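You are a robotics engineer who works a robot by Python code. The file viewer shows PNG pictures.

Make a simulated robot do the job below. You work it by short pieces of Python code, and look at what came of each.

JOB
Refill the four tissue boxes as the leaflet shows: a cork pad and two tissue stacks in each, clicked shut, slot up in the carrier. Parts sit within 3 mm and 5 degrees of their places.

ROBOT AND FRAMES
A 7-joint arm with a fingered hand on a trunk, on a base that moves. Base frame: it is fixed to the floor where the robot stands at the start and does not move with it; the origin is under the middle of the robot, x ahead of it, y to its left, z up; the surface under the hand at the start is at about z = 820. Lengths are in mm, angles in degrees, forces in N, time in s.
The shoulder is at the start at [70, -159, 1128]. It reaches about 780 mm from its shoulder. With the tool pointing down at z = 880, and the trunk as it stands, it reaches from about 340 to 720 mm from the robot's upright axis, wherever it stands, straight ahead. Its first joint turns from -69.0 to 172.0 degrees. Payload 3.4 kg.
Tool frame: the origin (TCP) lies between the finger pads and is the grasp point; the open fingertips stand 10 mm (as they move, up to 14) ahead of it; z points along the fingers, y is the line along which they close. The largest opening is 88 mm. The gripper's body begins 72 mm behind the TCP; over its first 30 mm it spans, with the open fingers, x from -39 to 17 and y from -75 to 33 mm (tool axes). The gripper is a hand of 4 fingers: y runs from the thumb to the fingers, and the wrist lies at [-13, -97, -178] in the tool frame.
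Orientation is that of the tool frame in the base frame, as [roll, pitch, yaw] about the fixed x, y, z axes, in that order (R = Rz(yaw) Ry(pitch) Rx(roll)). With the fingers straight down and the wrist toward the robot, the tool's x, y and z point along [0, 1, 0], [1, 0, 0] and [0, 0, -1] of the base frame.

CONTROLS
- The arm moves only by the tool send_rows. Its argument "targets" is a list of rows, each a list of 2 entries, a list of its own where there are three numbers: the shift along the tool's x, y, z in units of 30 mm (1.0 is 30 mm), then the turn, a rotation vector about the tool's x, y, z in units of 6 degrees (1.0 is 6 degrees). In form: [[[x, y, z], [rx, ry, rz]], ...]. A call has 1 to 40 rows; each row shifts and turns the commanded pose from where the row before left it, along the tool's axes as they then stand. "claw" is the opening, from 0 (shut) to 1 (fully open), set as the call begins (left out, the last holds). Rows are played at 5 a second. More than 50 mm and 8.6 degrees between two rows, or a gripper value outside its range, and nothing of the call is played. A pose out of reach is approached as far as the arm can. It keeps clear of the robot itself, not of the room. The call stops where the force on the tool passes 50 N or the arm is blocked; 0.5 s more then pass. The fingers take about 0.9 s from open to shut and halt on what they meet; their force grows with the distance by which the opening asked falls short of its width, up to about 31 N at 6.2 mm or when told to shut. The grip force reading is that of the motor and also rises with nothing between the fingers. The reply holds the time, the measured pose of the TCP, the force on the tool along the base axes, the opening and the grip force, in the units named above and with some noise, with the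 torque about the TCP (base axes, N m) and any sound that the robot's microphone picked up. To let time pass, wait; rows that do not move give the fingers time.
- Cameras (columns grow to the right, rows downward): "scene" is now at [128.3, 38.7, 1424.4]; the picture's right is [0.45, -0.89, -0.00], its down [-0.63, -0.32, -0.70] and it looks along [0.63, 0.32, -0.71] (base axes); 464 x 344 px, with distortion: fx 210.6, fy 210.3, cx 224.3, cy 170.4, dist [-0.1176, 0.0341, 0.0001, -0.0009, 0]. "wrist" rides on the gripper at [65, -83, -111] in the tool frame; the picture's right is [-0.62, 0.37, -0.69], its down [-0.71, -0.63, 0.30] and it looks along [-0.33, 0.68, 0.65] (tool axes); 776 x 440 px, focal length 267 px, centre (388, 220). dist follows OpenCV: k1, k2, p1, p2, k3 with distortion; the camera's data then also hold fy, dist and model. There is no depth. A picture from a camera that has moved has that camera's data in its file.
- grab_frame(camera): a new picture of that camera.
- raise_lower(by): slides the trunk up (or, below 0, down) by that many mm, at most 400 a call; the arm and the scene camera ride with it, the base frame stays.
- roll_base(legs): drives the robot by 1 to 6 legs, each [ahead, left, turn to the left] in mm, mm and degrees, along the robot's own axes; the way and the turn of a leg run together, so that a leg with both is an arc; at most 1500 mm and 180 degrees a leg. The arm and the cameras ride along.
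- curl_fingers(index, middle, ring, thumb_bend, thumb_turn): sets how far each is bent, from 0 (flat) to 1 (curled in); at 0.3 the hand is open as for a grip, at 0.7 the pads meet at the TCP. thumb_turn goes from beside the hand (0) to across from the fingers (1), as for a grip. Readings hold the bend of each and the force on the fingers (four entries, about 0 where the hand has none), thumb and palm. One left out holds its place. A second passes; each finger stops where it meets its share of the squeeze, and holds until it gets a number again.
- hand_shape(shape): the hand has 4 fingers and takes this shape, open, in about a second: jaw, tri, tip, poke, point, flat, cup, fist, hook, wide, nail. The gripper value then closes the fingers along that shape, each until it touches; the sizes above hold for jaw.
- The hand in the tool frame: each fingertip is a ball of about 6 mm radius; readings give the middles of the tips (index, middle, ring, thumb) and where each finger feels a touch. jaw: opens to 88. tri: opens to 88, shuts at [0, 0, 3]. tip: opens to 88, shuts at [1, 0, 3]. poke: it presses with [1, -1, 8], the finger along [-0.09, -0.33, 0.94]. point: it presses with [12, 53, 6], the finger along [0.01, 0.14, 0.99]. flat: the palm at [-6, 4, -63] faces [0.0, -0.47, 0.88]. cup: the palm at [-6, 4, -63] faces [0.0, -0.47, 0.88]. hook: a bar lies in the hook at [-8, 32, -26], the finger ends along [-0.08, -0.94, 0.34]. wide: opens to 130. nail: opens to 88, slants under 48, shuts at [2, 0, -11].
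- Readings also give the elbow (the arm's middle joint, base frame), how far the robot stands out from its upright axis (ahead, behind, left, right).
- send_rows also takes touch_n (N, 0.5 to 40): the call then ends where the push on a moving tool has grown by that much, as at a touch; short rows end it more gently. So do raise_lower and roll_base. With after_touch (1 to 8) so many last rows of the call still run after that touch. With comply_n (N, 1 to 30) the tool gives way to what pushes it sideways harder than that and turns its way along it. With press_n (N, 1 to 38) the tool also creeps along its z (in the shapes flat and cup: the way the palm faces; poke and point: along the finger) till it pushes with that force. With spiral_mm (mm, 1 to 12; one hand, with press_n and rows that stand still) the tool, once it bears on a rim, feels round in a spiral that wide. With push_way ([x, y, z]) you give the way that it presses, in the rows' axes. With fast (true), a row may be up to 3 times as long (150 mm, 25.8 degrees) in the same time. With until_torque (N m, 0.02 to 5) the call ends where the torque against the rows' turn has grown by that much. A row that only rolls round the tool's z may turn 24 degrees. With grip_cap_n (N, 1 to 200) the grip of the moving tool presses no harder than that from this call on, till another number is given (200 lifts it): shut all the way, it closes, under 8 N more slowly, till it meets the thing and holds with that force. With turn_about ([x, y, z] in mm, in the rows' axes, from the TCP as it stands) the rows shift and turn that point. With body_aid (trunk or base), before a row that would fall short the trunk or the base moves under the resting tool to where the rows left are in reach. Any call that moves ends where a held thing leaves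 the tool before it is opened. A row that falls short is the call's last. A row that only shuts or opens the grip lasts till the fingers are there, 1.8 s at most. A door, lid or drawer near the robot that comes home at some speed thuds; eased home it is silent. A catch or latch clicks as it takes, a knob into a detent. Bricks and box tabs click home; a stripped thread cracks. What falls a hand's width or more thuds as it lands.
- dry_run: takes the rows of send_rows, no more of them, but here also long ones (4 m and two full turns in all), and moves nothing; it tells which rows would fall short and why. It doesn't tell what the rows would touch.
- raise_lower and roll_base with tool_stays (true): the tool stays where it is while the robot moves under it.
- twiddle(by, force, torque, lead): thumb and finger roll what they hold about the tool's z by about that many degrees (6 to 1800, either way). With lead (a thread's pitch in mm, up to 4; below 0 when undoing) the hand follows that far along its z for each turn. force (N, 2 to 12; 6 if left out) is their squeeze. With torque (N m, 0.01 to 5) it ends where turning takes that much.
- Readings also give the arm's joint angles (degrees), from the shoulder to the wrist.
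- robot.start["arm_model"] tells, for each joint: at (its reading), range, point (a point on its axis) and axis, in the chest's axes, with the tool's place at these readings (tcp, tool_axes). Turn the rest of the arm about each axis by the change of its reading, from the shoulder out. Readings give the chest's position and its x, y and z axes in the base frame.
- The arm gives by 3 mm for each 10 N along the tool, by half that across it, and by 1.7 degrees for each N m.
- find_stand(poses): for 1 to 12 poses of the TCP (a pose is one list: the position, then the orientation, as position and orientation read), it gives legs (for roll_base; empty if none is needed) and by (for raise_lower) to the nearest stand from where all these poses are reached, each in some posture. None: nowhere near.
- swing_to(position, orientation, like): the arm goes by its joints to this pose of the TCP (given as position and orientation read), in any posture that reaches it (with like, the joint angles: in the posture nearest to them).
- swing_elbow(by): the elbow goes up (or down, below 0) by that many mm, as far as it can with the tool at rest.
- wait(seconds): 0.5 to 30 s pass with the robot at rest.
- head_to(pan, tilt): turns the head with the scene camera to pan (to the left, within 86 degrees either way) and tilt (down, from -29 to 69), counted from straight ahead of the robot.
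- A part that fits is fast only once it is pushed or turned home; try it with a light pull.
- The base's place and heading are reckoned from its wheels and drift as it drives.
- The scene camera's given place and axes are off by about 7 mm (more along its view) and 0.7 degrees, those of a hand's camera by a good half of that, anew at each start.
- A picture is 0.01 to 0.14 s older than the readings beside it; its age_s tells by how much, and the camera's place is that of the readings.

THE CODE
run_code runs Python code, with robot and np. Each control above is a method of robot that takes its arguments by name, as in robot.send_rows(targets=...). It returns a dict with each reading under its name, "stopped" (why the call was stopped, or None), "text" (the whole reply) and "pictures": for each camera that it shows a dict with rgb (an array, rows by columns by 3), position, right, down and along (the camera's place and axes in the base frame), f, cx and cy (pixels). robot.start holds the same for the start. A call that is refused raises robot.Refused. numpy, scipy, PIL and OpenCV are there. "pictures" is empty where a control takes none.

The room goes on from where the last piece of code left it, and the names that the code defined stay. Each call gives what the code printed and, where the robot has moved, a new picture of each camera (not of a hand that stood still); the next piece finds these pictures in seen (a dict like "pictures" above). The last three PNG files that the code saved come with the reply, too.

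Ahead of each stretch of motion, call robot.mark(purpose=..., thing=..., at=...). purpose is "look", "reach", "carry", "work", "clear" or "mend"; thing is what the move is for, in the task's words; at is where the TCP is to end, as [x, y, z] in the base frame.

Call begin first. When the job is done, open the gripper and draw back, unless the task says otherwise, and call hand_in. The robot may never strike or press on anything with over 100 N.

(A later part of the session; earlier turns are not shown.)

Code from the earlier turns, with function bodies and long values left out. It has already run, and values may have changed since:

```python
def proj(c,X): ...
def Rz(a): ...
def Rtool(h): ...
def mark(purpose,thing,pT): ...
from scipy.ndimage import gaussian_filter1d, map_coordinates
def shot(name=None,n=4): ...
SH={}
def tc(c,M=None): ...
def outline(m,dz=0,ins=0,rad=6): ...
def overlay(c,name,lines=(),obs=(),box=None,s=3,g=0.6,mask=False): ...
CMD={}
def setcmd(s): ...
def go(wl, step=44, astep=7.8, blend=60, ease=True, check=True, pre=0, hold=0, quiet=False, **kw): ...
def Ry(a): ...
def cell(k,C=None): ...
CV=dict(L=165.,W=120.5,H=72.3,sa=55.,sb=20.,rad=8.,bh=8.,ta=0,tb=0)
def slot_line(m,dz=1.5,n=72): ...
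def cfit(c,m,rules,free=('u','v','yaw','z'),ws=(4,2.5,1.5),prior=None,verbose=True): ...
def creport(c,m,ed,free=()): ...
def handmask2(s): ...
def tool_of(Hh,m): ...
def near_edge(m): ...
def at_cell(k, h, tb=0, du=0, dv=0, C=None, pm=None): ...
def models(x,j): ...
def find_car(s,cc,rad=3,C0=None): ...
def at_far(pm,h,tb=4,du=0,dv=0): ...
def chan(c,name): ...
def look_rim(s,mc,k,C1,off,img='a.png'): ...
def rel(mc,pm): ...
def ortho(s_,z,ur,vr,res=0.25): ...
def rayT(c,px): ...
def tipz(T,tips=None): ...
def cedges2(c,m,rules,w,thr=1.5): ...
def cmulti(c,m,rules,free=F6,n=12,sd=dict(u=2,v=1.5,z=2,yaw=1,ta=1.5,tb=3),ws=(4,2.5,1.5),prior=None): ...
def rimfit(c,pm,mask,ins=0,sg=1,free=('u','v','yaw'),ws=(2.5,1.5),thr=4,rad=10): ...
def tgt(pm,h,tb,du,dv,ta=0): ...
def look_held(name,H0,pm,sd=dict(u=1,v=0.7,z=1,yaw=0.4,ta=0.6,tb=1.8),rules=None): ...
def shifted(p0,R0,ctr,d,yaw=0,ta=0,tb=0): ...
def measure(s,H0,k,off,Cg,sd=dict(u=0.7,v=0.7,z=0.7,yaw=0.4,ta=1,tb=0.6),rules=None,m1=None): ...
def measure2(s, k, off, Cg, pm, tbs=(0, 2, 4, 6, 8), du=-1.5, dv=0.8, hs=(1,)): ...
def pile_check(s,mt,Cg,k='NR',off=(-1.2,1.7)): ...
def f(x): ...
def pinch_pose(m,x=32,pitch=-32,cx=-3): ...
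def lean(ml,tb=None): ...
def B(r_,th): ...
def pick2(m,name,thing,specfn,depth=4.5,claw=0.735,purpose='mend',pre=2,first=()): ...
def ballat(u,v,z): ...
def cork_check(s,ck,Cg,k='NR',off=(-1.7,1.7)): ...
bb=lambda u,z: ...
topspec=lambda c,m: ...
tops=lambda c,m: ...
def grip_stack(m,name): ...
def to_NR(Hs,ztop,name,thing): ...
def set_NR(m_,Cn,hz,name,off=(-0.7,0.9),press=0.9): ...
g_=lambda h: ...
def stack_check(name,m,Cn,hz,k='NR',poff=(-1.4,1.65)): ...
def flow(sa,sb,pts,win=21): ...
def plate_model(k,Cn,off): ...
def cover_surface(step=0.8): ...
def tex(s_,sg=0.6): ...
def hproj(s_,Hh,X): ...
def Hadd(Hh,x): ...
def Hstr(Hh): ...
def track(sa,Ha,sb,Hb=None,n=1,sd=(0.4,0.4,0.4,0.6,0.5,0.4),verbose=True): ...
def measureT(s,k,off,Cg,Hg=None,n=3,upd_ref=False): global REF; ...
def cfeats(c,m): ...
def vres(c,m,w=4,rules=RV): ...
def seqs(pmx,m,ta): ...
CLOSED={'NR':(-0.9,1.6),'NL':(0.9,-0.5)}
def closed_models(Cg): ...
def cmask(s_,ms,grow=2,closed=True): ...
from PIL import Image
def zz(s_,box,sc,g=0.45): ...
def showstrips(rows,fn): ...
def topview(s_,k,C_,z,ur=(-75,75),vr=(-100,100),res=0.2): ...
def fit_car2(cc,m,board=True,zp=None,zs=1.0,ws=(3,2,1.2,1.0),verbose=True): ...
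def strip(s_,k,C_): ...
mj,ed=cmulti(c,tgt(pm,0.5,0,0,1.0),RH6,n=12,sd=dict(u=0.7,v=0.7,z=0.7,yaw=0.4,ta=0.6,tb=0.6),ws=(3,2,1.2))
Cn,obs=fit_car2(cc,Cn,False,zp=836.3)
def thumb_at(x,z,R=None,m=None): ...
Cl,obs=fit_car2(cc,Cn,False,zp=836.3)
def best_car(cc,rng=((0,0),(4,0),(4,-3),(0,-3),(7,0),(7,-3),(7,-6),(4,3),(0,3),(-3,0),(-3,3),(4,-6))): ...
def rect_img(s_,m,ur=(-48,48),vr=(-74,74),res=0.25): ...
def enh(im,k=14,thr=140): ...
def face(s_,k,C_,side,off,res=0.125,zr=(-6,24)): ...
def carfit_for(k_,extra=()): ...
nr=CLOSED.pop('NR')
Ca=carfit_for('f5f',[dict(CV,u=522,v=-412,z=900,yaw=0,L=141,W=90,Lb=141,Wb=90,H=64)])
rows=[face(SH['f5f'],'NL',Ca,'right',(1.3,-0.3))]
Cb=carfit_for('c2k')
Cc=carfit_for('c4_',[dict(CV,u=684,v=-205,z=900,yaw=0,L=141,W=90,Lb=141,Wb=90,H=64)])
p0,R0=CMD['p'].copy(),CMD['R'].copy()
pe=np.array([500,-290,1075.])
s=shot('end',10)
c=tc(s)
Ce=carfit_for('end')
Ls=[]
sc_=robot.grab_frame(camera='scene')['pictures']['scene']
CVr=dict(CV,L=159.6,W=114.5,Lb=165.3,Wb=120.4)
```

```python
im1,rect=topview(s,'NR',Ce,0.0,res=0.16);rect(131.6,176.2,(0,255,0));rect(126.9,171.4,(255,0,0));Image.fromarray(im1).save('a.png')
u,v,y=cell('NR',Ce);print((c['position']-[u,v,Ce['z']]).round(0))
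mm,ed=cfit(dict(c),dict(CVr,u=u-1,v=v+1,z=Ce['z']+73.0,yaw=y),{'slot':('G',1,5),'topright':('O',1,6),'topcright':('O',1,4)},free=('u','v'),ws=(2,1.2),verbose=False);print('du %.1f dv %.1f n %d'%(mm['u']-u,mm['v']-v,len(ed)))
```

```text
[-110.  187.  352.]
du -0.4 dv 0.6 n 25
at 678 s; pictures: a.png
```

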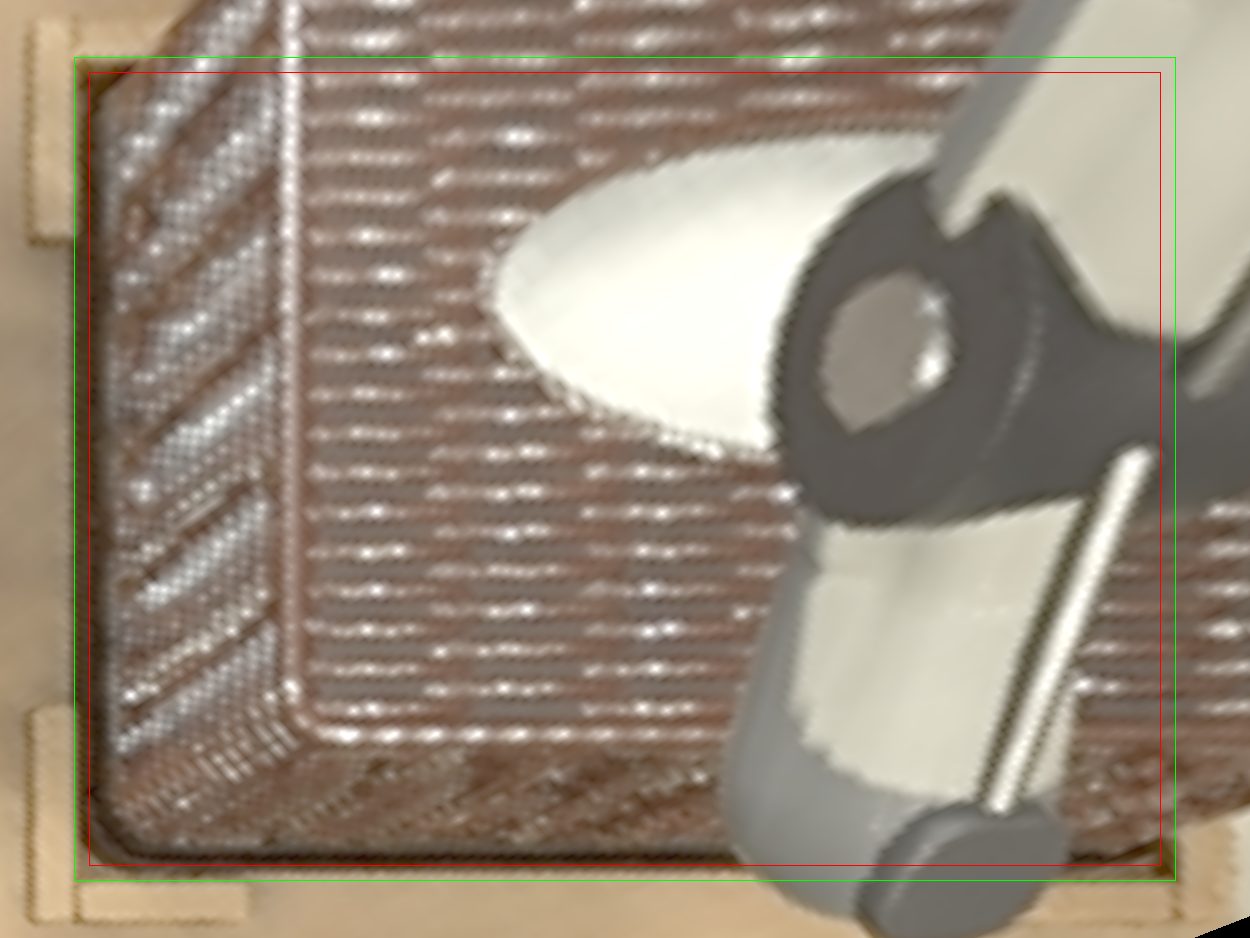

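Request:
hand_in()

```text
Handed in.
```

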